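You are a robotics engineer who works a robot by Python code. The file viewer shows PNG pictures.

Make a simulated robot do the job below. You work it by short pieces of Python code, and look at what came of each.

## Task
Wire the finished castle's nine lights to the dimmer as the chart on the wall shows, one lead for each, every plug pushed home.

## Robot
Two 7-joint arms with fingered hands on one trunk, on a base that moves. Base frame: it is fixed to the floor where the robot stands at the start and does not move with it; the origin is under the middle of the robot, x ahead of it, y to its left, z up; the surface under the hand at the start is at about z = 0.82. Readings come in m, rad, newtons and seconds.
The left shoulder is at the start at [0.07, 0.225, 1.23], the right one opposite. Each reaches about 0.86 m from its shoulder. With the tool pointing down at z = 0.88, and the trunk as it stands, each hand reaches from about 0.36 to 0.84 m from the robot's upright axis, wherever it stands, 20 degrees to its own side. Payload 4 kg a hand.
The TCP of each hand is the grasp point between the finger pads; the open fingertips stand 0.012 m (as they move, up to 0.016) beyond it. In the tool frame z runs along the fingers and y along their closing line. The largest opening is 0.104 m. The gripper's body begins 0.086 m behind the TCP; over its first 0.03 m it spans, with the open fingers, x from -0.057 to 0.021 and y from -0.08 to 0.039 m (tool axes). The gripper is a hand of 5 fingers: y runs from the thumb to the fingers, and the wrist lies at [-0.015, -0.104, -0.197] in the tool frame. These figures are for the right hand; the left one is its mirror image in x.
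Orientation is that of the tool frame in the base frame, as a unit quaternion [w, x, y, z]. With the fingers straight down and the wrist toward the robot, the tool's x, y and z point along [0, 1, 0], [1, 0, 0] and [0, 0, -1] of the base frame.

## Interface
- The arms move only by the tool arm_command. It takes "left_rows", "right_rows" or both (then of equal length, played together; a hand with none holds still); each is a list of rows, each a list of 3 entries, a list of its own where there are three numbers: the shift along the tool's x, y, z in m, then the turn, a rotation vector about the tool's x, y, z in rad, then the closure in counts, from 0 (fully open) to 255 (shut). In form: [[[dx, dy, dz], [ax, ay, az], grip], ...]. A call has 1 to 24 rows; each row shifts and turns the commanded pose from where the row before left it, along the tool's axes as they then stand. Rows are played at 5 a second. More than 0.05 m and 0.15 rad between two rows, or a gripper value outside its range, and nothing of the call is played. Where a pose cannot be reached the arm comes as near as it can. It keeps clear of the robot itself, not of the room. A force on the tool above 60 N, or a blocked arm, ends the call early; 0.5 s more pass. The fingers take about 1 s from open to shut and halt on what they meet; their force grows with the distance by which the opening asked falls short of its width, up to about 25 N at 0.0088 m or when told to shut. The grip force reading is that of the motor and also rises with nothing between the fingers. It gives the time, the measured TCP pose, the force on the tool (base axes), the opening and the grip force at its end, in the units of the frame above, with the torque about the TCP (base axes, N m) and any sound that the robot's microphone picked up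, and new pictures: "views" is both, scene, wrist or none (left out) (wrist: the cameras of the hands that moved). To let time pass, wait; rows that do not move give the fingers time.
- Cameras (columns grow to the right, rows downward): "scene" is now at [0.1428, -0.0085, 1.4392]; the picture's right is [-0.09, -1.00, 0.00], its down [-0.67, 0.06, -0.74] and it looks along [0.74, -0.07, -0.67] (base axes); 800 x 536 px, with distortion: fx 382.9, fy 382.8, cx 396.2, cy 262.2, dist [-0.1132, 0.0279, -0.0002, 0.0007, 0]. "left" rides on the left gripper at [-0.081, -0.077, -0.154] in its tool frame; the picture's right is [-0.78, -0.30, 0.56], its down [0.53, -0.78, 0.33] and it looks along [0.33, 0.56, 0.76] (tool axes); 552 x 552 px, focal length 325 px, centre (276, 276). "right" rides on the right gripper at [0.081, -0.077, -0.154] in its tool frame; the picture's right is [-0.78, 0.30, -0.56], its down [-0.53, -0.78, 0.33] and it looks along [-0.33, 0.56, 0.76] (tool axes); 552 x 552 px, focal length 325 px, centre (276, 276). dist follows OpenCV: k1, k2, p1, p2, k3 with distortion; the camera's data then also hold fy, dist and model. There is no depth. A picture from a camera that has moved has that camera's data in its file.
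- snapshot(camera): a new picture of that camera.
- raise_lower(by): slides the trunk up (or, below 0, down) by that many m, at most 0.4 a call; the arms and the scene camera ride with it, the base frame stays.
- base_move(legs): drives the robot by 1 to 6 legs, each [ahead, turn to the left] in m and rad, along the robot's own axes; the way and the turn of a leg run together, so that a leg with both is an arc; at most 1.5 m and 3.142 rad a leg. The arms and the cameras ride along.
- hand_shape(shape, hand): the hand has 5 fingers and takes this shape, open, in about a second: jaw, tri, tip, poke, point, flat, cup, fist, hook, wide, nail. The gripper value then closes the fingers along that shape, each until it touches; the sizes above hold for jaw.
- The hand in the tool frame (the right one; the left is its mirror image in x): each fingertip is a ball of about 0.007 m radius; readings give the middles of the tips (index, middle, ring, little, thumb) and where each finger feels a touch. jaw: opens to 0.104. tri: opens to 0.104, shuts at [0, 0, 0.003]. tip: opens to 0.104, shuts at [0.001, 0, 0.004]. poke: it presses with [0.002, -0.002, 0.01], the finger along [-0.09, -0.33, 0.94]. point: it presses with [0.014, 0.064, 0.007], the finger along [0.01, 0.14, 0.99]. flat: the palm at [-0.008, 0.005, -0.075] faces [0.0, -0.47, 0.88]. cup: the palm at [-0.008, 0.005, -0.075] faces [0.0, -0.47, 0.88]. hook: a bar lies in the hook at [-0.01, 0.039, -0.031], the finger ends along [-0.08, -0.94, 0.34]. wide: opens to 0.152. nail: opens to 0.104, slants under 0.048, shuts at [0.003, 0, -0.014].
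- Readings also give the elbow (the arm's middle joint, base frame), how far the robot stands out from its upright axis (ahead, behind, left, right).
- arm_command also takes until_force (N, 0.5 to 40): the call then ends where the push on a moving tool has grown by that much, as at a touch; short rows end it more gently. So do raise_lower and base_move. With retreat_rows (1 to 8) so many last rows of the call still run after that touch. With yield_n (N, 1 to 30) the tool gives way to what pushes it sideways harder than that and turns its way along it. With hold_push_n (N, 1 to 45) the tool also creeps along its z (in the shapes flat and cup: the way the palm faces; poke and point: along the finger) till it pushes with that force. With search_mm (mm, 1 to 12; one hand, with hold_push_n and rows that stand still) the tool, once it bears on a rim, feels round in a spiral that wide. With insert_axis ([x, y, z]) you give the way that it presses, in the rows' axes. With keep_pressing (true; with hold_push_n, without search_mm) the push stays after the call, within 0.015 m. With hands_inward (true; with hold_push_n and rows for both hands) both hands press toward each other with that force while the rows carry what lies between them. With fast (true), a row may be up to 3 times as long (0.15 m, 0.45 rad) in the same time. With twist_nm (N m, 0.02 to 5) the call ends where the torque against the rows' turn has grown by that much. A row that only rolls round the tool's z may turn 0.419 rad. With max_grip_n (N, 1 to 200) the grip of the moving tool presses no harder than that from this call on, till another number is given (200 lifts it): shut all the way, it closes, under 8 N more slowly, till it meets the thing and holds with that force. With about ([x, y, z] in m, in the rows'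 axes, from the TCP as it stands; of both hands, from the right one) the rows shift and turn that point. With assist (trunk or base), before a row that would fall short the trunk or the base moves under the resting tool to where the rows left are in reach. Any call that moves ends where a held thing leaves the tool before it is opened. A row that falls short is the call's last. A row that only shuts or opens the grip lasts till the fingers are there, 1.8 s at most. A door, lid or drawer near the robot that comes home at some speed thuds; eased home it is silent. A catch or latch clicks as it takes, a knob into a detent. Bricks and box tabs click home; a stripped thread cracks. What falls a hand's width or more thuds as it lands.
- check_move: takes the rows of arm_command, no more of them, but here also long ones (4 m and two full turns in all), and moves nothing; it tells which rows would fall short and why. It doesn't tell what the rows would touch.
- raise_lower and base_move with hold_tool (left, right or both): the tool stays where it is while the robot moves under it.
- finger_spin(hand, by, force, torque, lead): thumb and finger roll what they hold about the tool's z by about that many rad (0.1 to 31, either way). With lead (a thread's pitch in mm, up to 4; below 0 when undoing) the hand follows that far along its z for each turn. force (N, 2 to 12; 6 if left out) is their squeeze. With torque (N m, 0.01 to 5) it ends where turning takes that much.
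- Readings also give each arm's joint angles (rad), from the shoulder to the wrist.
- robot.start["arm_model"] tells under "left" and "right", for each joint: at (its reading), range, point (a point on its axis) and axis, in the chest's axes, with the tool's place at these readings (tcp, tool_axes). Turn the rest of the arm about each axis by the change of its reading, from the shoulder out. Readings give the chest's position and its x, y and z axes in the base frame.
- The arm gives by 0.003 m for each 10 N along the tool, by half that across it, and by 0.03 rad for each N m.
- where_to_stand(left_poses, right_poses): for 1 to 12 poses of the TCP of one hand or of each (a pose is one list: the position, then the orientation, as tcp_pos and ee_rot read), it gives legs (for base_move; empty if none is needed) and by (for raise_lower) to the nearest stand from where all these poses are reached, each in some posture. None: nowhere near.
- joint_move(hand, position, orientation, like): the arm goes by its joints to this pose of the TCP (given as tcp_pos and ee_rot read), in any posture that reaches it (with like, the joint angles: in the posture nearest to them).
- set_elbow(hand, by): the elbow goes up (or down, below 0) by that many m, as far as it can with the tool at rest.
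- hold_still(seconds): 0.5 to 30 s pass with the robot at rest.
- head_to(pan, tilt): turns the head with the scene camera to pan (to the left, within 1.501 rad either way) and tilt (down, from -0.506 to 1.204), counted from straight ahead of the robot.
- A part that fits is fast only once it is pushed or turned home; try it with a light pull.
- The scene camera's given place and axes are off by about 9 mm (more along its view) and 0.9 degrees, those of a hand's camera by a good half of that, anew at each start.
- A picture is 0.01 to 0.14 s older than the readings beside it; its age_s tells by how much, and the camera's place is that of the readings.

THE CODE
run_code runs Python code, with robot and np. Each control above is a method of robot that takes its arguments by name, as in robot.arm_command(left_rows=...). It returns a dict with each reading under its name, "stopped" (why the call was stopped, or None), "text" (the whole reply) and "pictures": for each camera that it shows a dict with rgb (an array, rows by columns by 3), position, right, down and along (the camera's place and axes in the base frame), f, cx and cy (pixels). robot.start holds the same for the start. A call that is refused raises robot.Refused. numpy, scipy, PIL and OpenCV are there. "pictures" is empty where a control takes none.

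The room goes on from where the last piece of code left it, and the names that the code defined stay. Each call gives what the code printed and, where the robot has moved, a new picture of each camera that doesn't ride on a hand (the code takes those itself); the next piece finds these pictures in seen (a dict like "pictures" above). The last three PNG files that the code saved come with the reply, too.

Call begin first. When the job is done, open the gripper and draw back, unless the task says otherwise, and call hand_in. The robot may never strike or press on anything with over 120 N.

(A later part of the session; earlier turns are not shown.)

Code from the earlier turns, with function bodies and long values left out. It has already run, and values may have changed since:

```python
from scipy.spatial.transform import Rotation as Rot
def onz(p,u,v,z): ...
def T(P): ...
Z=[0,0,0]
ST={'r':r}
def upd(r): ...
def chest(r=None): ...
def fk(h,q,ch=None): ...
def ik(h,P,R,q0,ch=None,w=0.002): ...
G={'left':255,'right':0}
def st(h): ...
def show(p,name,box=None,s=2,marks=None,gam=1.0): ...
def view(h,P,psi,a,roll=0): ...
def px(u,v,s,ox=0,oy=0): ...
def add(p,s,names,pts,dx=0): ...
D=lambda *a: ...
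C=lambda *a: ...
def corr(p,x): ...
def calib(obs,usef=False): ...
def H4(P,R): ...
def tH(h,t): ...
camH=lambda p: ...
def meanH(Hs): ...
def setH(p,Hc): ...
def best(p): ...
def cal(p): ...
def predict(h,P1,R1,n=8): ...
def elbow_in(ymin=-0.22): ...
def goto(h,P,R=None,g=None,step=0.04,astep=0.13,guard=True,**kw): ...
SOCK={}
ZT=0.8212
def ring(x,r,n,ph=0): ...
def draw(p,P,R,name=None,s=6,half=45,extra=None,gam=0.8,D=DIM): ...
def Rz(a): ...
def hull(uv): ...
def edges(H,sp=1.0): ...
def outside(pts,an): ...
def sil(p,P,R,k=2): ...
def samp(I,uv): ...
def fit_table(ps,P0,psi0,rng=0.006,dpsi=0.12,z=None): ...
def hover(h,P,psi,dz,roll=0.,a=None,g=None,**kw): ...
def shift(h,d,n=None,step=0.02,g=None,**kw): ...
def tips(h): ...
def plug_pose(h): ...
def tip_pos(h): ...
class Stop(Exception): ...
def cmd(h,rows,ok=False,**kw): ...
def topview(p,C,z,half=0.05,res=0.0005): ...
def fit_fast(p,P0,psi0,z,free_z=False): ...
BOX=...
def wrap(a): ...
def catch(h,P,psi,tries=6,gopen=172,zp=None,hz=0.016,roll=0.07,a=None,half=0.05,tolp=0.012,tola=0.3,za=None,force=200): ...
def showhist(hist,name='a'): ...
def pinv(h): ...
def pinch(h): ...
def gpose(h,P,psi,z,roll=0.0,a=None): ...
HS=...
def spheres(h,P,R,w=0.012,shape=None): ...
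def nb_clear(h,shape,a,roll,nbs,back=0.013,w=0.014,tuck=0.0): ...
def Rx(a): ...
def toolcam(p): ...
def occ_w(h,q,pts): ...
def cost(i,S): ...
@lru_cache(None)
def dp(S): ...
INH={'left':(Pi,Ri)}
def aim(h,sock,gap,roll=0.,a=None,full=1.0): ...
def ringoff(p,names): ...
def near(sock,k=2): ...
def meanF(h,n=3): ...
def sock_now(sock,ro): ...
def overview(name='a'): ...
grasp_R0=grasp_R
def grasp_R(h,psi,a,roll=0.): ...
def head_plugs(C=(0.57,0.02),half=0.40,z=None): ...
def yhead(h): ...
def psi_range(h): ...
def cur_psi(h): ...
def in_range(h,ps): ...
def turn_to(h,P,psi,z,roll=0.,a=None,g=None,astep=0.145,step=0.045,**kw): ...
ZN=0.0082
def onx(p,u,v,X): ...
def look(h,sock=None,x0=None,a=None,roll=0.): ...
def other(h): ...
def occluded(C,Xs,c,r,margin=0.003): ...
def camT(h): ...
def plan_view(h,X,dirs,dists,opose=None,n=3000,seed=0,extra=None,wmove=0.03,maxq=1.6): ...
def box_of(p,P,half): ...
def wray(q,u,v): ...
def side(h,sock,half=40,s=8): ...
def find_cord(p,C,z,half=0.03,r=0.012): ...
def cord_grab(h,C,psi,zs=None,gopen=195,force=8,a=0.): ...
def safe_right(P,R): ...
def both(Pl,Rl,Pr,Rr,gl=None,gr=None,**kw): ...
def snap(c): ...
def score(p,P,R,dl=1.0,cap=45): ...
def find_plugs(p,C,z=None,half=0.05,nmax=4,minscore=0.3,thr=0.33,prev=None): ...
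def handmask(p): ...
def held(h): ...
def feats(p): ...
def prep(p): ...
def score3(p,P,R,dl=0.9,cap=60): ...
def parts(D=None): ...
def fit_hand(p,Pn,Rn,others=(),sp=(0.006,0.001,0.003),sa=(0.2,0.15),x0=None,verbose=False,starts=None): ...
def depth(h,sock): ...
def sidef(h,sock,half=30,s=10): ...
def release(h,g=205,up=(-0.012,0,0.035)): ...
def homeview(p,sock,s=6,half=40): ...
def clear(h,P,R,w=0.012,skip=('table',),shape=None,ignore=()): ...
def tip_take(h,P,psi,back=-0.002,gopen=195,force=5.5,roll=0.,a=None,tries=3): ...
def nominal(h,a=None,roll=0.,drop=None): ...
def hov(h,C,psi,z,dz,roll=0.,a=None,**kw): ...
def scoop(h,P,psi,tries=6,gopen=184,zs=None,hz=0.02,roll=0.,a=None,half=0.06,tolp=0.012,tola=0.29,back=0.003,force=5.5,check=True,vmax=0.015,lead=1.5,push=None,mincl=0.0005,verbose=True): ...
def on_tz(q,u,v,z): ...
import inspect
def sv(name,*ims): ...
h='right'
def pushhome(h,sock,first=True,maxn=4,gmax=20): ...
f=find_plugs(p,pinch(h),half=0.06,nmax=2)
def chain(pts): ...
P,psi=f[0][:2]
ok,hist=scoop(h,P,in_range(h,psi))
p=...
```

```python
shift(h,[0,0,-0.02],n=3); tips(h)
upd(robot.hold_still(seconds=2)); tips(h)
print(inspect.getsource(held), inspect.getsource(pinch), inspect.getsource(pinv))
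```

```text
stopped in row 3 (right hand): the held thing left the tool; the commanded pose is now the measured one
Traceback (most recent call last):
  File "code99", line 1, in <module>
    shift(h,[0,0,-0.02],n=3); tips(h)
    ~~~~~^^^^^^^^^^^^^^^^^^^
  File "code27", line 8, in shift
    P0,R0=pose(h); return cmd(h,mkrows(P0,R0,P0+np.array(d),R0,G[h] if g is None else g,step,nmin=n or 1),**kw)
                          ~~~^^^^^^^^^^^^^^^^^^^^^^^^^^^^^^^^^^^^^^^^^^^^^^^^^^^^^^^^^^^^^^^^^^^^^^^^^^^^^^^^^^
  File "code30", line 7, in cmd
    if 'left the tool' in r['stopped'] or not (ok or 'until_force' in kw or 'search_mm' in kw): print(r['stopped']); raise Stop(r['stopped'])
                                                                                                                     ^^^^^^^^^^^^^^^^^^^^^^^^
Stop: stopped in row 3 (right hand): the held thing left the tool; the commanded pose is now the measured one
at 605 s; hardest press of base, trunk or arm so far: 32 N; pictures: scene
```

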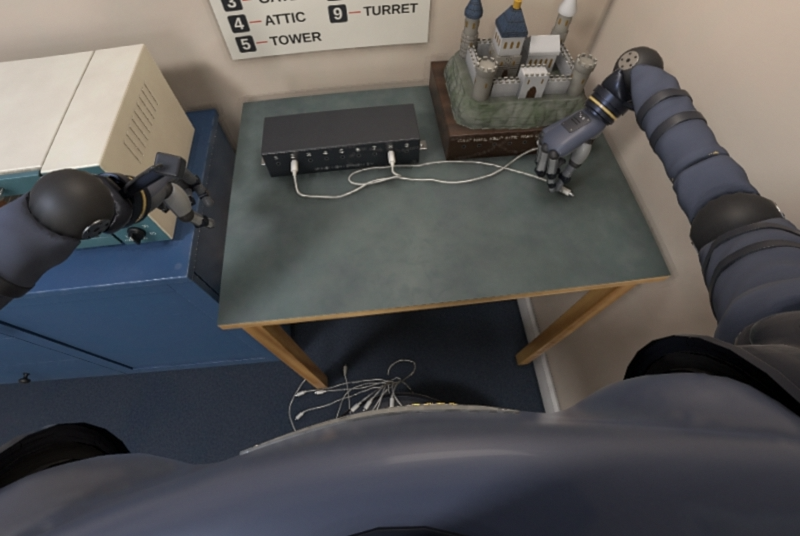

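```python
src=inspect.getsource(scoop)
src=src.replace("Pe=Pg+[0,0,0.0008]","Pe=Pg+[0,0,0.0008 if shp=='nail' else -0.0005]")
src=src.replace("r=cmd(h,[[Z,Z,255]],hold_push_n=push","r=cmd(h,([[Z,Z,gopen]]*3 if shp=='tip' else [])+[[Z,Z,255]],hold_push_n=push")
src=src.replace("'tip':1.5","'tip':2.5")
SRC={'scoop':src}; exec(src)
upd(robot.hold_still(seconds=0.5)) if False else None
cmd(h,[[Z,Z,184]]); shift(h,[0,0,0.02],n=2)
p=cal(snap(h)); f=find_plugs(p,pinch(h),half=0.08,nmax=2); print([(x[0],np.degrees(x[1]),x[2]) for x in f]); st(h)
sv('a',show(p,None,s=1.5))
```

```text
[(array([ 0.5988, -0.2244,  0.8264]), np.float64(-152.30516354656564), np.float64(0.7135452443211826)), (array([ 0.6357, -0.1665,  0.8264]), np.float64(-92.2011146600519), np.float64(0.41954347354721166))]
right P [ 0.5943 -0.1948  0.8785] F [-0.2508 -0.3422  0.3   ] w 0.0309 gf 0.1 elb [ 0.3592 -0.2814  1.062 ] q [0.784, 0.723, -0.524, 1.019, 1.513, -1.868, -1.461] t 610.8
at 611 s; hardest press of base, trunk or arm so far: 32 N; pictures: scene, a.png
```

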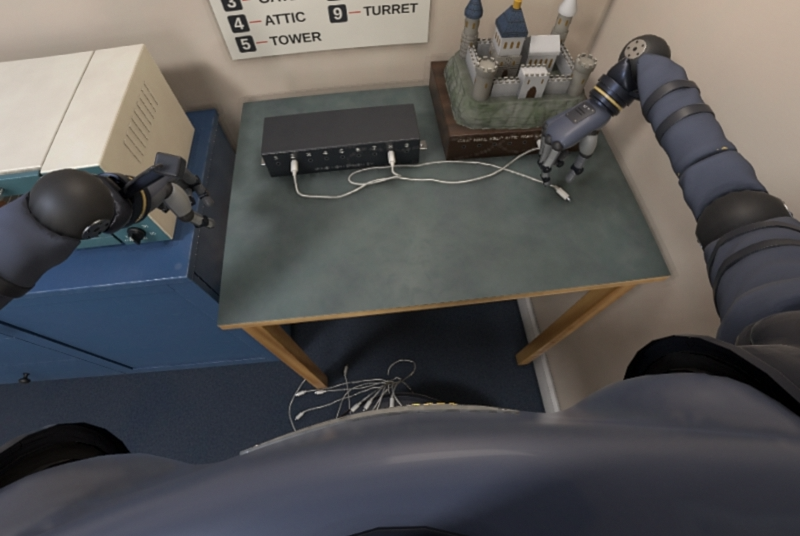

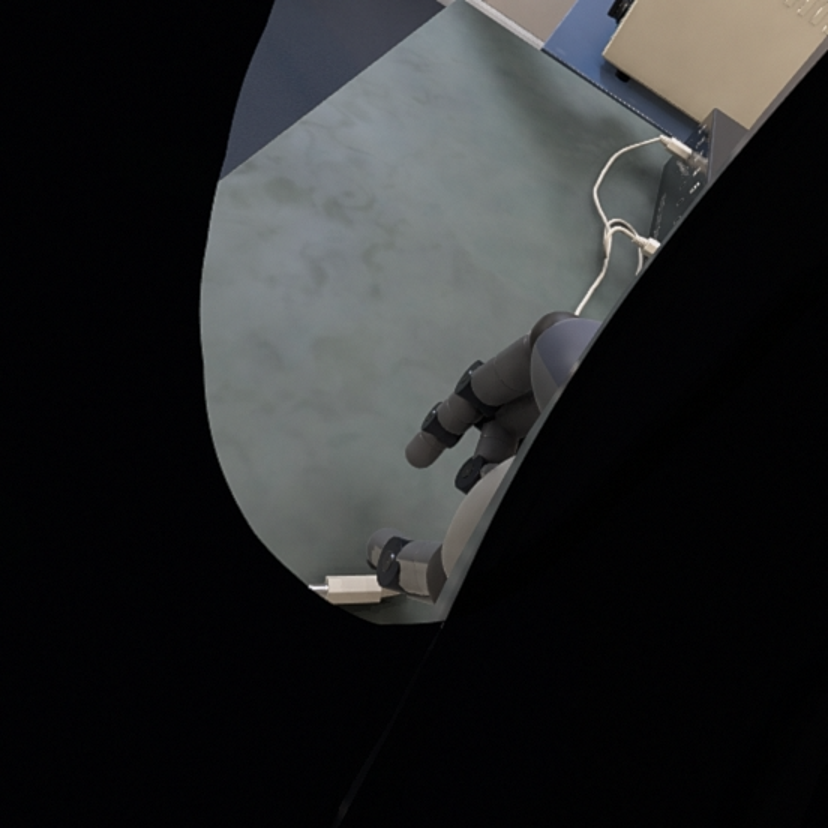

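```python
P,psi=f[0][:2]
ok,hist=scoop(h,P,in_range(h,psi),back=0.002); print(ok); st(h)
if ok:
    shift(h,[0,0,0.008],n=3); tips(h)
    p,im,ro=look(h); sv('a',im,show(p,None,s=1))
```

```text
0 610.8 [ 0.599  -0.2246  0.8264] 208.0 0.71 d 0.0385 ang 0.38 speed 0.0 (-0.0109, 'towerR', 67)
False
right P [ 0.5943 -0.1948  0.8785] F [-0.2508 -0.3422  0.3   ] w 0.0309 gf 0.1 elb [ 0.3592 -0.2814  1.062 ] q [0.784, 0.723, -0.524, 1.019, 1.513, -1.868, -1.461] t 610.8
at 614 s; hardest press of base, trunk or arm so far: 32 N; pictures: none, as the robot has not moved
```

```python
for dpsi in (0,-0.15,-0.3,-0.45):
    for a in (0.26,0.2):
        Pg,Rg=gpose(h,P,in_range(h,psi)+dpsi,ZT+0.0078,0,a); print(dpsi,a,clear(h,Pg,Rg,0.03),clear(h,Pg+[0,0,0.02],Rg,0.03), (Pg+Rg@[-0.015,-0.104,-0.197]))
```

```text
0 0.26 (-0.0085, 'towerR', 67) (-0.0003, 'towerR', 67) [ 0.7054 -0.2854  1.0191]
0 0.2 (0.003, 'towerR', 67) (0.0108, 'towerR', 67) [ 0.6952 -0.2907  1.0227]
-0.15 0.26 (0.0053, 'towerR', 67) (0.0116, 'towerR', 67) [ 0.6951 -0.3006  1.0191]
-0.15 0.2 (0.0158, 'c6', 53) (0.0235, 'towerR', 67) [ 0.6842 -0.3044  1.0227]
-0.3 0.26 (0.0092, 'c6', 54) (0.0196, 'c6', 54) [ 0.6826 -0.3142  1.0191]
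-0.3 0.2 (0.0121, 'c6', 54) (0.0236, 'c6', 54) [ 0.6713 -0.3163  1.0227]
-0.45 0.26 (0.0044, 'c6', 55) (0.0167, 'c6', 55) [ 0.6683 -0.3257  1.0191]
-0.45 0.2 (0.0075, 'c6', 55) (0.0209, 'c6', 55) [ 0.6568 -0.3261  1.0227]
at 614 s; hardest press of base, trunk or arm so far: 32 N; pictures: none, as the robot has not moved
```

```python
src=SRC['scoop'].replace("verbose=True):","verbose=True,doff=0.):").replace("Pg,Rg=gpose(h,C,psi,zs+ZN,roll,a)","Pg,Rg=gpose(h,C,psi+doff,zs+ZN,roll,a)").replace("hov(h,C,psi,zs+ZN,hz,roll,a,g=gopen)","hov(h,C,psi+doff,zs+ZN,hz,roll,a,g=gopen)")
SRC['scoop']=src; exec(src)
ok,hist=scoop(h,P,in_range(h,psi),back=0.002,doff=-0.22,a=0.245); print(ok); st(h)
if ok:
    shift(h,[0,0,0.008],n=3); tips(h)
    p,im,ro=look(h,a=0.245); sv('a',im,show(p,None,s=1))
```

```text
0 610.8 [ 0.5987 -0.2246  0.8264] 207.0 0.71 d 0.0382 ang 0.15 speed 0.0 (0.0103, 'c6', 54)
1 618.8 [ 0.5981 -0.2248  0.8264] 209.0 0.76 d 0.0012 ang 0.04 speed 0.0001 (0.0117, 'towerR', 67)
right w 0.01 gf 5.2 idx [0.0013 0.0096 0.0031] th [ 0.0001 -0.0123  0.004 ] touch [[0.0002, 0.0053, 0.004], None, None, None, [-0.0017, -0.0087, 0.0062]] F [-0.7145 -0.6161  3.    ]
pinch [ 0.5989 -0.2243  0.829 ] 620.1 622.7
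True
right P [ 0.5996 -0.2235  0.8326] F [-0.7145 -0.6161  3.    ] w 0.01 gf 5.2 elb [ 0.3885 -0.2542  1.0729] q [0.885, 0.635, -0.628, 0.7, 1.396, -1.885, -1.84] t 622.7
right w 0.0096 gf 3.5 idx [0.0009 0.0104 0.0041] th [ 0.0004 -0.0123  0.0028] touch [[0.0001, 0.0055, 0.0048], None, None, None, [0.0003, -0.0058, 0.0055]] F [0.2051 0.6387 0.9   ]
in hand [ 1.7 -0.1 -0.5 -1.   3.6  0.2] score 0.65 Pi [ 0.001  -0.0005  0.0066]
at 624 s; hardest press of base, trunk or arm so far: 32 N; pictures: scene, a.png
```

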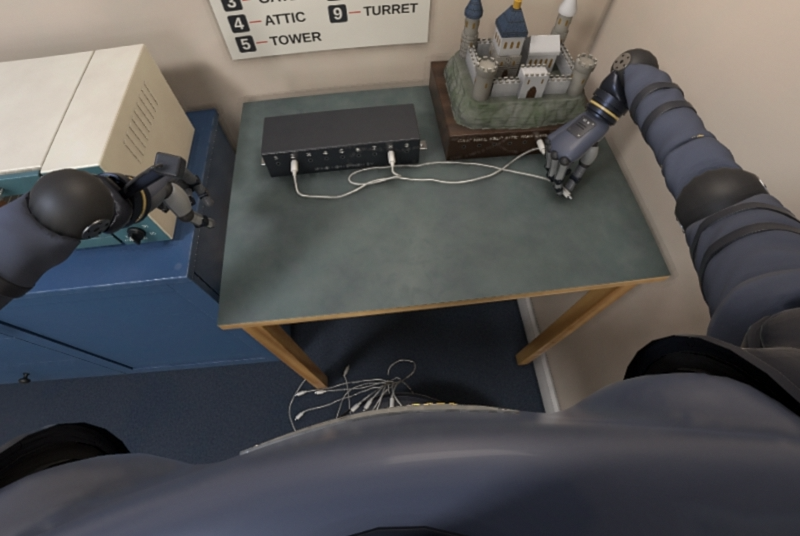

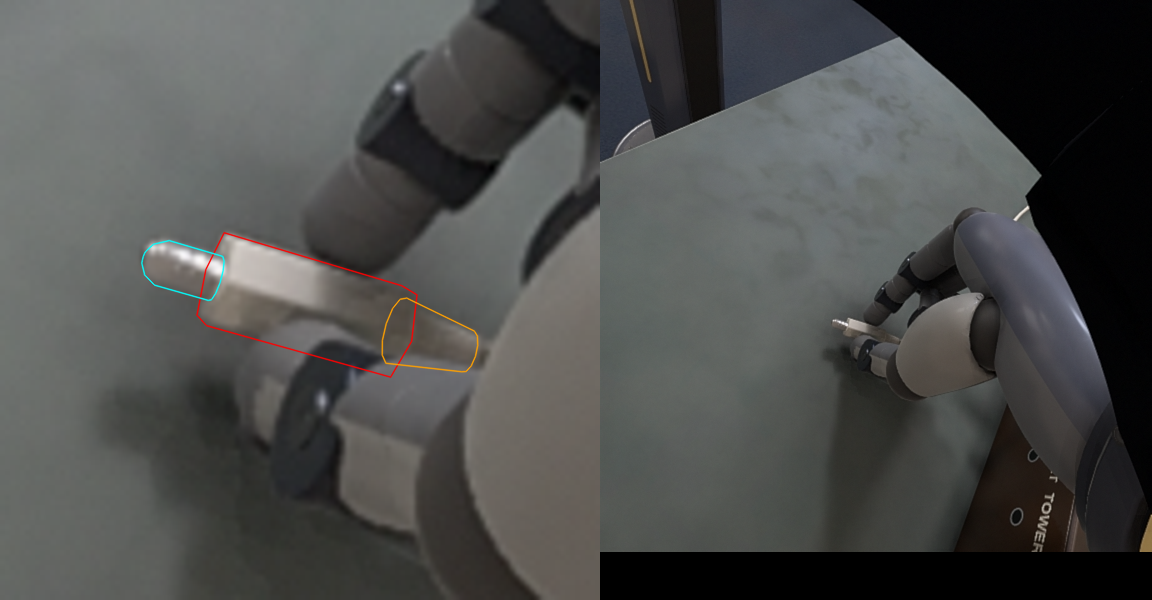

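```python
for roll in (0,0.1,0.2,0.3,0.4):
  for full in (1,0.5): print(roll,full,clear(h,*aim(h,'c5',-0.009,roll=roll,full=full),0.007),clear(h,*aim(h,'c5',-0.009,roll=roll,full=full),0.007,skip=('table','c6')))
shift(h,[-0.02,0.03,0.008],n=3); tips(h)
turn_to(h,(0.58,-0.165),np.radians(90),ZT+0.025,a=0.245); tips(h)
turn_to(h,(0.59,-0.165),0.0,ZT+0.035,roll=0.15,a=0.26); tips(h); st(h)
p,im,ro=look(h,'c5',x0=INH['rightx'],a=0.245); sv('a',im,show(p,None,s=1))
```

```text
0 1 (-0.0022, 'towerL', 68) (-0.0022, 'towerL', 68)
0 0.5 (-0.0017, 'towerL', 68) (-0.0017, 'towerL', 68)
0.1 1 (0.0011, 'base', 3) (0.0011, 'base', 3)
0.1 0.5 (0.0037, 'base', 3) (0.0037, 'base', 3)
0.2 1 (0.001, 'base', 3) (0.001, 'base', 3)
0.2 0.5 (0.0028, 'c6', 15) (0.0037, 'base', 3)
0.3 1 (0.001, 'base', 3) (0.001, 'base', 3)
0.3 0.5 (0.0009, 'c6', 15) (0.0037, 'base', 3)
0.4 1 (0.001, 'base', 3) (0.001, 'base', 3)
0.4 0.5 (-0.0008, 'c6', 15) (0.0036, 'base', 3)
right w 0.0096 gf 2.7 idx [0.0009 0.0104 0.0041] th [ 0.0004 -0.0123  0.0028] touch [[-0.0004, 0.0046, 0.004], None, None, None, [0.0009, -0.0067, 0.0045]] F [0.4789 0.175  0.5   ]
elbow [ 0.3598 -0.2735  1.0623] -> [ 0.3602 -0.2493  1.0348]
right w 0.0103 gf 2.5 idx [0.0009 0.0104 0.0041] th [ 0.0005 -0.0115  0.0022] touch [[0.0002, 0.0046, 0.0044], None, None, None, [0.0004, -0.0054, 0.0051]] F [ 0.7223 -0.091   0.1   ]
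right w 0.0103 gf 3.7 idx [0.0009 0.0104 0.0041] th [ 0.001  -0.012   0.0022] touch [[-0.0003, 0.0056, 0.0048], None, None, None, [0.0018, -0.0062, 0.005]] F [-0.2582 -0.9504  0.5   ]
right P [ 0.5878 -0.1653  0.8605] F [-0.2582 -0.9504  0.5   ] w 0.0103 gf 3.7 elb [ 0.2477 -0.128   0.9191] q [0.213, 0.159, -0.044, 1.904, -0.374, -1.899, 1.581] t 636.9
in hand [ 2.   0.  -0.2 -1.1  3.   0.7] score 0.67 Pi [ 0.0014 -0.0005  0.0063]
at 637 s; hardest press of base, trunk or arm so far: 32 N; pictures: scene, a.png
```

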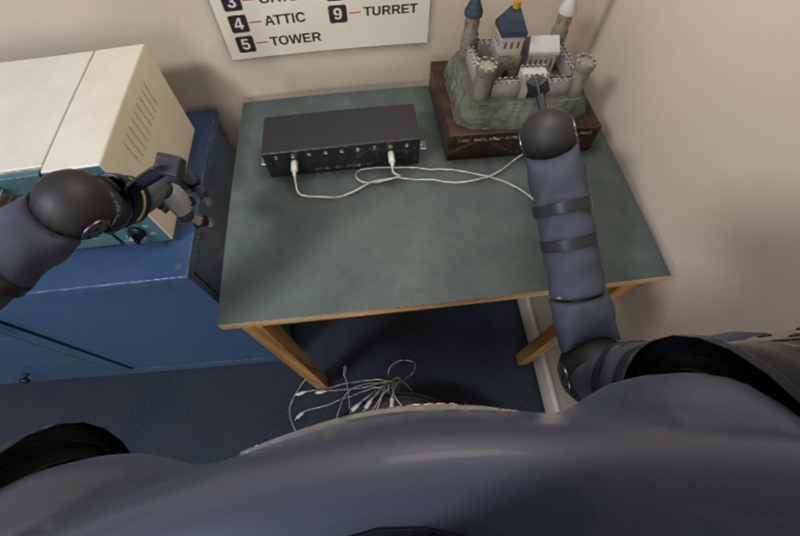

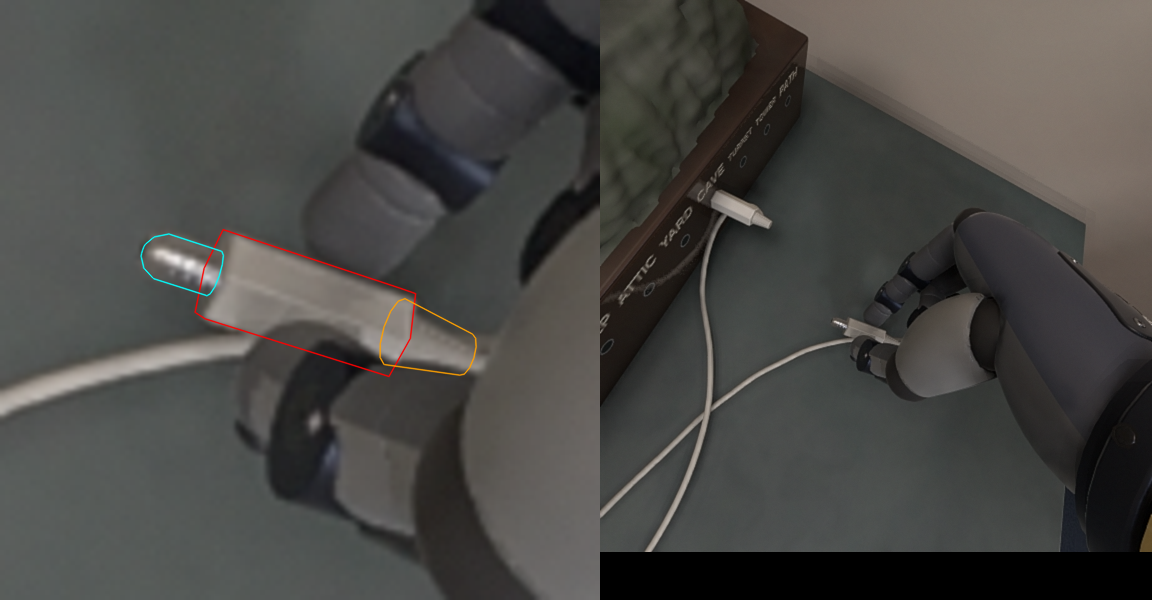

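```python
goto(h,*aim(h,'c5',0.035,roll=0.15,full=0.7),step=0.015); tips(h)
p,im,ro=look(h,'c5',x0=INH['rightx'],a=0.245); sv('a',im,show(p,None,s=1))
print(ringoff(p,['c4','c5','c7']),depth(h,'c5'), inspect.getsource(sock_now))
```

```text
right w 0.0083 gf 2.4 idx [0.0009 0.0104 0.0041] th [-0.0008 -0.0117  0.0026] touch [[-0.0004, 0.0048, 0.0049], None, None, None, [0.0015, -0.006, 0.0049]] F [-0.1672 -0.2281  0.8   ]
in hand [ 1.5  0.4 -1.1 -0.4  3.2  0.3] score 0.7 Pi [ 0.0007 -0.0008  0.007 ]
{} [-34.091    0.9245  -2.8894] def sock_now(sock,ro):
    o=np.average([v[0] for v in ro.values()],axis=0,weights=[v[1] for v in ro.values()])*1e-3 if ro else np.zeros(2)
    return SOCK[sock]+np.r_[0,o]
at 642 s; hardest press of base, trunk or arm so far: 32 N; pictures: scene, a.png
```

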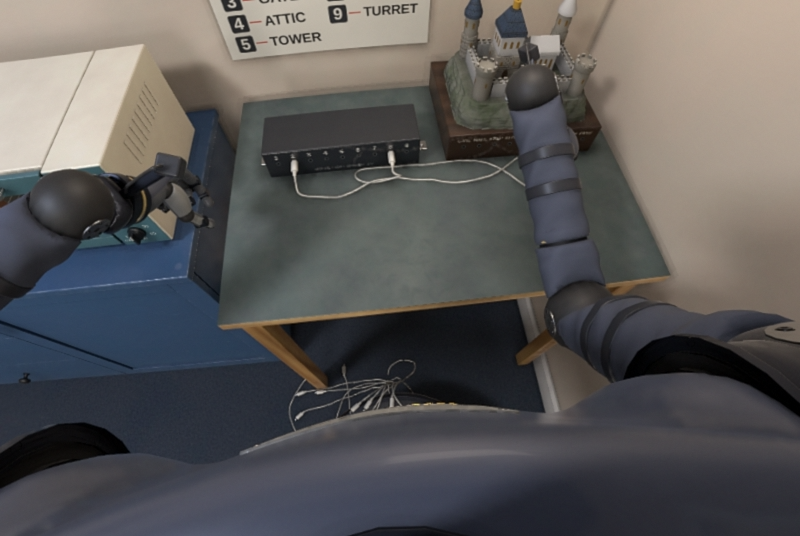

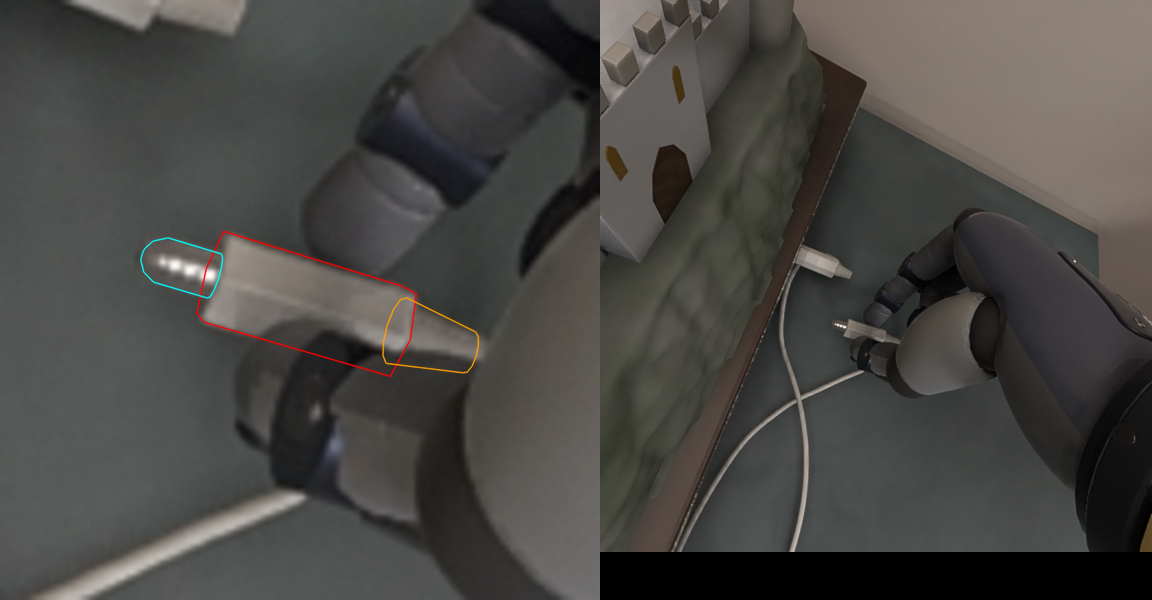

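```python
def setx(h,x,a=None,roll=0.):
    Pn,Rn=nominal(h,a,roll); x=np.array(x,float)
    INH[h]=(Pn+Rn@(x[:3]*1e-3),Rn@Rot.from_rotvec([0,x[3]*.05,x[4]*.05]).as_matrix()@Rx(x[5]*0.15)); INH[h+'x']=x
def probe(h,sock,roll,full=1.0,off=(0,0),gap=0.004):
    goto(h,*aim(h,SOCK[sock]+np.r_[0,off]*1e-3,gap,roll=roll,full=full),step=0.008); print('aimed',depth(h,sock).round(1))
    r=shift(h,[gap+0.006,0,0],n=12,until_force=2.5,ok=True); d=depth(h,sock); print('probe',bool(r['stopped']),d.round(1),T(r[h+'_wrist_force']).round(1),round(r[h+'_grip_width'],4))
    p=cal(snap(h)); q=toolcam(p); sv('a',draw(q,*INH[h],s=6,half=45),homeview(p,sock,half=45)); return d
setx(h,[1.7,0.15,-0.5,-0.55,3.2,0.3],a=0.245)
d=probe(h,'c5',0.15,0.7)
```

```text
aimed [-3.6 -0.6 -0.4]
stopped in row 10 (right hand): the held thing left the tool; the commanded pose is now the measured one
Traceback (most recent call last):
  File "code106", line 9, in <module>
    d=probe(h,'c5',0.15,0.7)
  File "code106", line 6, in probe
    r=shift(h,[gap+0.006,0,0],n=12,until_force=2.5,ok=True); d=depth(h,sock); print('probe',bool(r['stopped']),d.round(1),T(r[h+'_wrist_force']).round(1),round(r[h+'_grip_width'],4))
  File "code27", line 8, in shift
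    P0,R0=pose(h); return cmd(h,mkrows(P0,R0,P0+np.array(d),R0,G[h] if g is None else g,step,nmin=n or 1),**kw)
                          ~~~^^^^^^^^^^^^^^^^^^^^^^^^^^^^^^^^^^^^^^^^^^^^^^^^^^^^^^^^^^^^^^^^^^^^^^^^^^^^^^^^^^
  File "code30", line 7, in cmd
    if 'left the tool' in r['stopped'] or not (ok or 'until_force' in kw or 'search_mm' in kw): print(r['stopped']); raise Stop(r['stopped'])
                                                                                                                     ^^^^^^^^^^^^^^^^^^^^^^^^
Stop: stopped in row 10 (right hand): the held thing left the tool; the commanded pose is now the measured one
at 649 s; hardest press of base, trunk or arm so far: 32 N; pictures: scene
```

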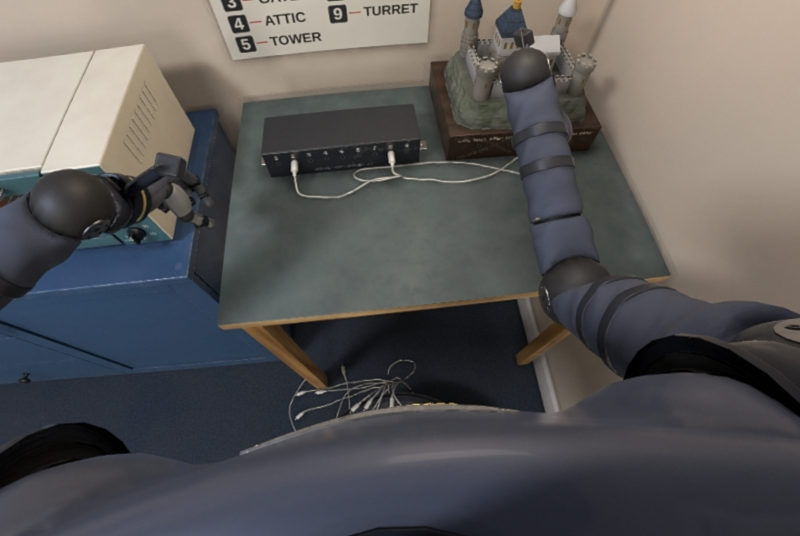

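```python
tips(h); st(h); print(depth(h,'c5'))
p=cal(snap(h)); q=toolcam(p); sv('a',draw(q,*INH[h],s=6,half=45),show(p,None,s=1))
```

```text
right w 0.0 gf 3.9 idx [0.0014 0.0054 0.0039] th [-0.0009 -0.007   0.0029] touch None F [-0.0988 -0.0152 -1.2   ]
right P [ 0.6831 -0.1688  0.8681] F [-0.0988 -0.0152 -1.2   ] w 0.0 gf 3.9 elb [ 0.3476 -0.1112  0.9592] q [0.536, 0.12, -0.056, 1.463, -0.41, -1.859, 1.649] t 648.6
[2.3667 0.5066 1.2915]
at 652 s; hardest press of base, trunk or arm so far: 32 N; pictures: a.png
```

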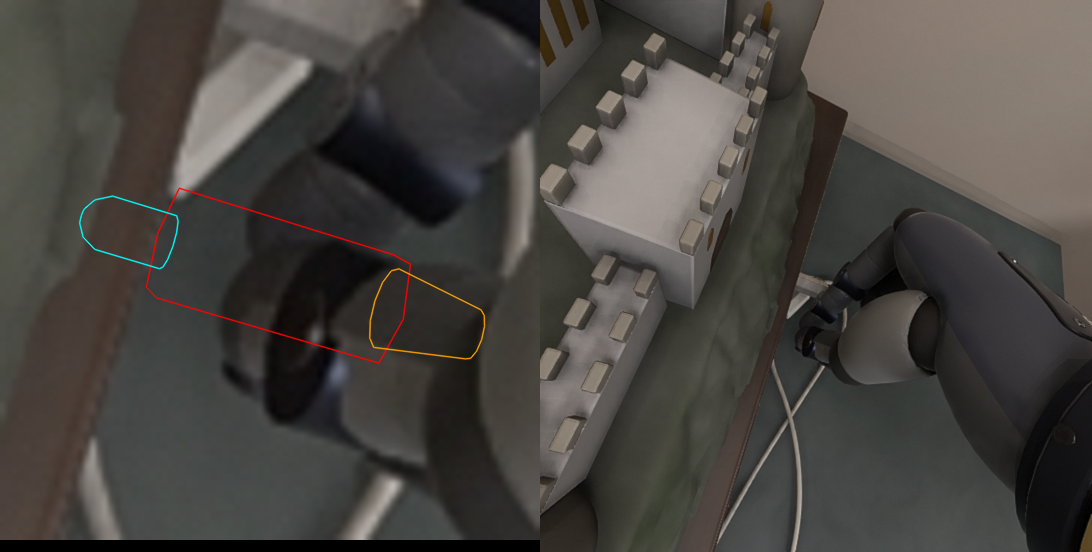

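```python
shift(h,[-0.05,0,0.02],n=4,g=190)
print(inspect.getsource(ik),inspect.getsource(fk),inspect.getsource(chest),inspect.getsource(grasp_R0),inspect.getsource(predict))
def nom_aim(h,sock,a,roll,shape='nail',dep=0.009,back=0.003):
    R=grasp_R(h,0.006,a,roll); v=np.array([0.0025 if h=='right' else -0.0025,0,-0.0145]) if shape=='nail' else np.array([0,-0.002,0.004])
    Rg=grasp_R(h,0.006,a,0); v=v+Rg.T@np.array([0,0,-0.004 if shape=='nail' else 0])
    return SOCK[sock]+[dep-0.021-back,0,0]-R@v,R
for a in (0.26,0.35,0.44,0.52):
  for roll in (-0.6,-0.5,-0.4,-0.3):
    Pg,Rg=nom_aim(h,'c5',a,roll); q,e=ik(h,Pg,Rg,np.array(ST['r']['right_joint angles']))
    print(a,roll,clear(h,Pg,Rg,0.008,shape='nail',ignore=('c6',)),clear(h,Pg,Rg,0.008,shape='nail',skip=tuple(BOX)),q.round(2),round(e,4),fk(h,q)[2][3].round(2))
p=cal(snap(h)); sv('a',show(p,None,s=1.5))
```

```text
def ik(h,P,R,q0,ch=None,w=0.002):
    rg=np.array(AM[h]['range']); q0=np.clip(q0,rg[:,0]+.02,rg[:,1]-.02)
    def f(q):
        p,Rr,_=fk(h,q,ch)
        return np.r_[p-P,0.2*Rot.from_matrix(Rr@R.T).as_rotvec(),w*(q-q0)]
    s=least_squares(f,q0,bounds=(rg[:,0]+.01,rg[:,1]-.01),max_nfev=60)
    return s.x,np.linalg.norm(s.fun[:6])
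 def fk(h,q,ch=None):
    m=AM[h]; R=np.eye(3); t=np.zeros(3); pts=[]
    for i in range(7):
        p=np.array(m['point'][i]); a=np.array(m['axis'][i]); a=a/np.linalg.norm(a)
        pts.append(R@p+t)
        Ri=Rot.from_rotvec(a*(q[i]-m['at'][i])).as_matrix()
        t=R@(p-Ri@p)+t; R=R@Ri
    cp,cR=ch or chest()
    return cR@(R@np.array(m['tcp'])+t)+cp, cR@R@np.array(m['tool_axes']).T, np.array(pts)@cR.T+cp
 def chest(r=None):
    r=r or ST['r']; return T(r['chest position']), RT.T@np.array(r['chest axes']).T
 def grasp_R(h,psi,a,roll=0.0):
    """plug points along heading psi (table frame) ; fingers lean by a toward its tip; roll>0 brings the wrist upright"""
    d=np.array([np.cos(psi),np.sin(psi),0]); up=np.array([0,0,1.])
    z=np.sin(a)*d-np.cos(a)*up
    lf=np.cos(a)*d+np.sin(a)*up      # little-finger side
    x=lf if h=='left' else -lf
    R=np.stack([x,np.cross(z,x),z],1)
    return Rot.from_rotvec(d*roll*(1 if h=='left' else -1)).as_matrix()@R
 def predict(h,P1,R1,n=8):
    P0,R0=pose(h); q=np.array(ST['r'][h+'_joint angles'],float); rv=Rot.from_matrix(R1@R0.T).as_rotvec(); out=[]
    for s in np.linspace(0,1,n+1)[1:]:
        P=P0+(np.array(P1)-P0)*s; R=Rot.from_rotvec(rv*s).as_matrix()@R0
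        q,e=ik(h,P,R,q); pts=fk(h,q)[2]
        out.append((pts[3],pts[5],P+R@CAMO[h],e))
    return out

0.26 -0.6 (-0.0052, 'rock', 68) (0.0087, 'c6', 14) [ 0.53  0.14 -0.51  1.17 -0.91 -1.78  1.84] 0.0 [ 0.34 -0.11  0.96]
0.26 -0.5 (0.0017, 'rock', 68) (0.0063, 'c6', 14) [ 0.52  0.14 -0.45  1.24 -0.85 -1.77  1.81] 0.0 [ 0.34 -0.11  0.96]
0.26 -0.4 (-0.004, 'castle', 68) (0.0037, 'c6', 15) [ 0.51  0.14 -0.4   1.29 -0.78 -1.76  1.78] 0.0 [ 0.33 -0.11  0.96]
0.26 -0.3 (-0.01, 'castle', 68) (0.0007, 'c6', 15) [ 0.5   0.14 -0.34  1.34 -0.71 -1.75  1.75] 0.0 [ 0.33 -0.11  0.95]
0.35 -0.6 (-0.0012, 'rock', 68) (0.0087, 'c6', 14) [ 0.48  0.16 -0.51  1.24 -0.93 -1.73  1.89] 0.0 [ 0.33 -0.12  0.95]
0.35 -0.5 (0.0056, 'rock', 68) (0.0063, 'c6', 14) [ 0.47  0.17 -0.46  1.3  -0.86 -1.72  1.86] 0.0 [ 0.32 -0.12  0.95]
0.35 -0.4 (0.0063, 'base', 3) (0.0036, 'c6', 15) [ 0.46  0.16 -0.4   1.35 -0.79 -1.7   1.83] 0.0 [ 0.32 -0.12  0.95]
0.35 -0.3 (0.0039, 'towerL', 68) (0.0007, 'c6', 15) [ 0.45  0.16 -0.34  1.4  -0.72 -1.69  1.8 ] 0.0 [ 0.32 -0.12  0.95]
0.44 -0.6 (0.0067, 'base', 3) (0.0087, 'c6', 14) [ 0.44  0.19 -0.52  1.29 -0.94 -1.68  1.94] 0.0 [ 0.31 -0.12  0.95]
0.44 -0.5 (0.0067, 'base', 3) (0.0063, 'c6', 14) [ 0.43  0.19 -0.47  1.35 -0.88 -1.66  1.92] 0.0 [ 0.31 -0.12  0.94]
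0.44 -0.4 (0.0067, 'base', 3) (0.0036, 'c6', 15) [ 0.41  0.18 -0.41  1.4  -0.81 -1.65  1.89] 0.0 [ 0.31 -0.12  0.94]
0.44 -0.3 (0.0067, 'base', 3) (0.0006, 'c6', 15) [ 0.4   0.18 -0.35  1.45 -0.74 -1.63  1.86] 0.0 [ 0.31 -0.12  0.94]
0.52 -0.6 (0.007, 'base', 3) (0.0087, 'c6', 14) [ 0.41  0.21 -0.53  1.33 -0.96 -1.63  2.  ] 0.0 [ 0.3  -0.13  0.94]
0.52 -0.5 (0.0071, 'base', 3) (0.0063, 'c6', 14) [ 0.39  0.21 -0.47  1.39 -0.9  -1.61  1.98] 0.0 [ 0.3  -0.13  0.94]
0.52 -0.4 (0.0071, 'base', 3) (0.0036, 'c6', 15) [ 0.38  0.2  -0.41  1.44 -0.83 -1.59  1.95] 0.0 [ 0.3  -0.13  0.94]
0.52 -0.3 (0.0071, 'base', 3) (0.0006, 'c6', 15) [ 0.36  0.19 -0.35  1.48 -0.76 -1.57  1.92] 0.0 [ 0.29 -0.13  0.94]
at 658 s; hardest press of base, trunk or arm so far: 32 N; pictures: scene, a.png
```

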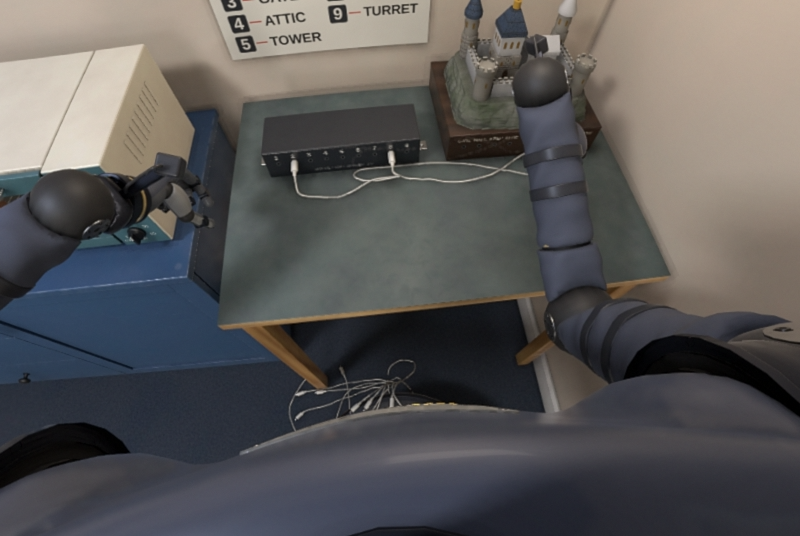

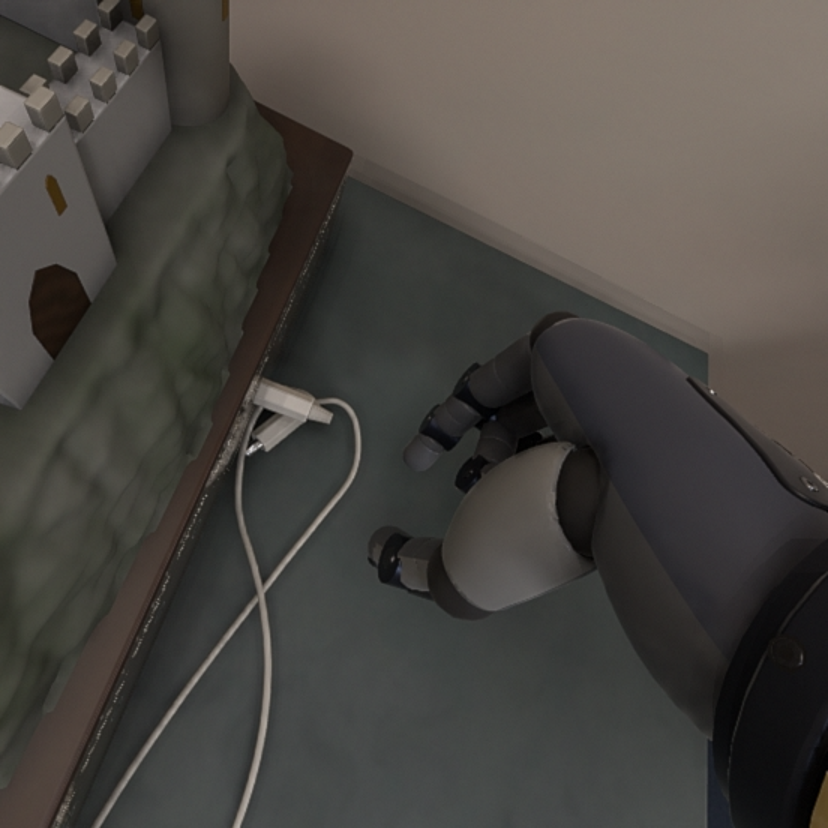

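```python
pts=[onz(p,np.array(u)/1.5,ZT+0.0015) if False else None for u in []]
for u in [(330,402),(355,420),(357,460),(340,495),(300,547),(265,587),(200,675),(100,820)]:
    try: print(u,onz(p,u[0]/1.5,u[1]/1.5,ZT+0.0015))
    except Exception as e: print(u,onz(p,np.array(u)/1.5,ZT+0.0015))
im,XX,YY=topview(p,(0.66,-0.17),ZT+0.002,0.08,0.00025); sv('a',im)
```

```text
(330, 402) [ 0.671  -0.2208  0.8227]
(355, 420) [ 0.6549 -0.2163  0.8227]
(357, 460) [ 0.647  -0.1954  0.8227]
(340, 495) [ 0.6497 -0.1748  0.8227]
(300, 547) [ 0.6601 -0.1445  0.8227]
(265, 587) [ 0.6692 -0.123   0.8227]
(200, 675) [ 0.6819 -0.083   0.8227]
(100, 820) [ 0.6965 -0.0303  0.8227]
at 658 s; hardest press of base, trunk or arm so far: 32 N; pictures: a.png
```

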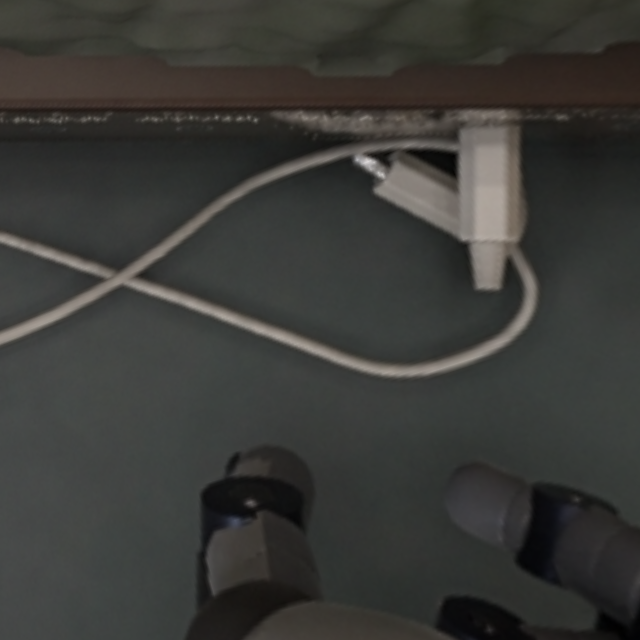

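```python
upd(robot.hand_shape(shape='nail',hand=h)); G[h]=0; cmd(h,[[Z,Z,195]]); tips(h)
C=np.array([0.654,-0.2155,ZT]); 
for psi in (-0.3,-0.55):
  for a in (0.26,0.4): print(psi,a,clear(h,*gpose(h,C,psi,ZT+0.0082,0,a),0.024))
print(ZN)
```

```text
right w 0.0255 gf 0.0 idx [ 0.0014  0.0185 -0.014 ] th [ 0.0033 -0.0202 -0.0149] touch None F [ 0.   0.  -0.6]
-0.3 0.26 (-0.0032, 'gate', 69)
-0.3 0.4 (0.0199, 'c6', 1)
-0.55 0.26 (-0.0166, 'gate', 69)
-0.55 0.4 (0.0032, 'gate', 69)
0.0082
at 664 s; hardest press of base, trunk or arm so far: 32 N; pictures: scene
```

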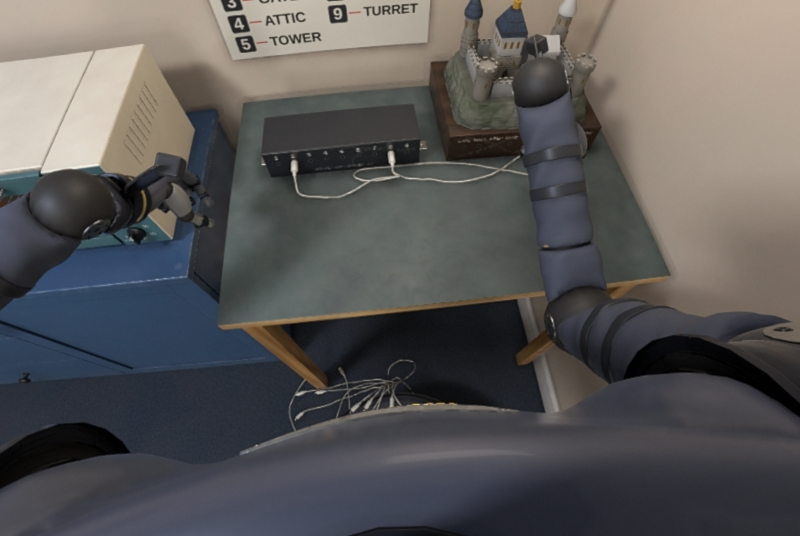

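```python
goto(h,*gpose(h,C+[-0.01,0,0],-0.35,ZT+0.035,0,0.4))
p=cal(snap(h)); c=find_cord(p,C,ZT+0.0015,r=0.008); print(c)
im,XX,YY=topview(p,(0.66,-0.2),ZT+0.002,0.06,0.00025); 
if c and np.linalg.norm(c[0][:2]-C[:2])<0.012:
    cord_grab(h,c[0],-0.35,a=0.4)
    shift(h,[0,0,0.004],n=1); shift(h,[-0.08,0.01,0],step=0.012); tips(h)
    p=cal(snap(h))
sv('a',im,show(p,None,s=1))
```

```text
(array([ 0.6556, -0.2165,  0.8227]), np.float64(2.2290089503073833), np.float64(0.0038012305206290135))
right w 0.0002 gf 7.7 idx [ 0.0048  0.0026 -0.0144] th [ 0.0034 -0.0108 -0.0153] touch [None, None, None, None, [-0.0017, -0.0039, -0.007]] F [-0.4715  0.4332  3.3   ]
[ 0.6586 -0.217   0.8296]
right w 0.0002 gf 4.1 idx [ 0.0038  0.0034 -0.0126] th [ 0.003  -0.0104 -0.0143] touch None F [ 0.1524 -0.9883 -1.1   ]
at 675 s; hardest press of base, trunk or arm so far: 32 N; pictures: scene, a.png
```

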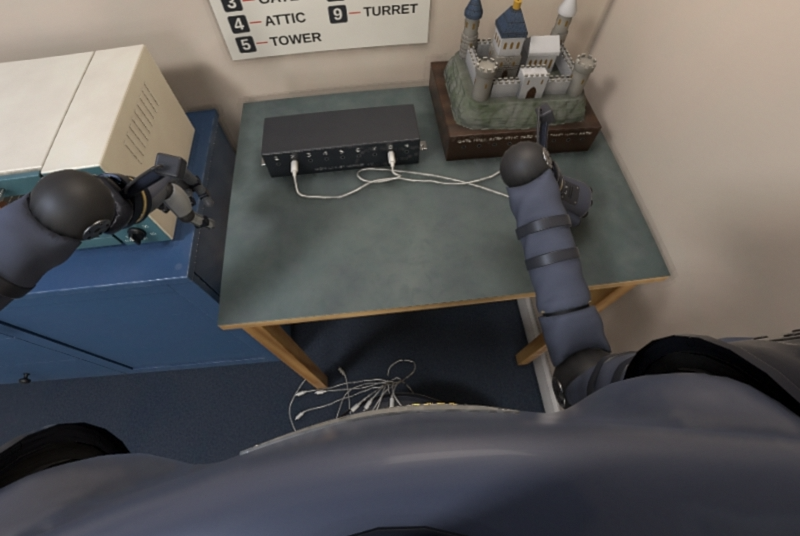

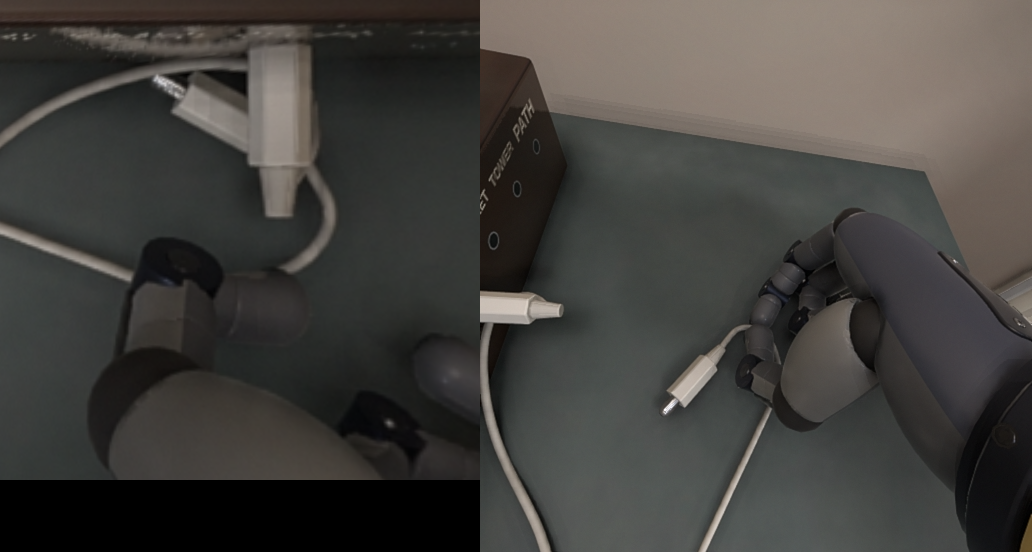

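```python
A=0.40
f=find_plugs(p,(0.61,-0.19),half=0.05,nmax=1); print([(x[0],np.degrees(x[1]),x[2]) for x in f]); P,psi=f[0][:2]
cmd(h,[[Z,Z,184]]); shift(h,[0,0,0.02],n=2)
ok,hist=scoop(h,P,in_range(h,psi)); print(ok); st(h)
if ok:
    shift(h,[0,0,0.012],n=3); tips(h)
    p,im,ro=look(h); sv('a',im,show(p,None,s=1))
```

```text
[(array([ 0.6148, -0.1787,  0.8264]), np.float64(50.14663271781984), np.float64(0.7794269056241052))]
0 680.8 [ 0.612  -0.1927  0.8264] 50.0 0.77 d 0.0349 ang 1.22 speed 0.0 (0.0358, 'c6', 18)
1 683.7 [ 0.611  -0.1938  0.8264] 50.0 0.83 d 0.0005 ang 0.01 speed 0.0005 (0.0371, 'c6', 18)
right w 0.0068 gf 5.9 idx [ 0.0044  0.0086 -0.0147] th [ 0.0032 -0.0136 -0.0161] touch [[0.0028, 0.0045, -0.0113], None, None, None, [0.0024, -0.0082, -0.0138]] F [-0.4637 -0.2739  2.3   ]
pinch [ 0.6128 -0.1925  0.8286] 684.8 687.2
True
right P [ 0.6151 -0.1905  0.8144] F [-0.4637 -0.2739  2.3   ] w 0.0068 gf 5.9 elb [ 0.1765 -0.2602  0.9594] q [-0.042, 0.593, -0.075, 1.854, 0.229, -1.072, 1.169] t 687.2
right w 0.0066 gf 5.3 idx [ 0.0044  0.0086 -0.0147] th [ 0.0032 -0.0136 -0.0161] touch [[0.0042, 0.0041, -0.013], None, None, None, [0.0026, -0.0077, -0.0141]] F [-0.8516  0.2734 -0.4   ]
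in hand [ 2.9 -0.4  3.2  1.7  0.1 -0.5] score 0.76 Pi [ 0.0051 -0.0018 -0.0124]
at 688 s; hardest press of base, trunk or arm so far: 32 N; pictures: scene, a.png
```

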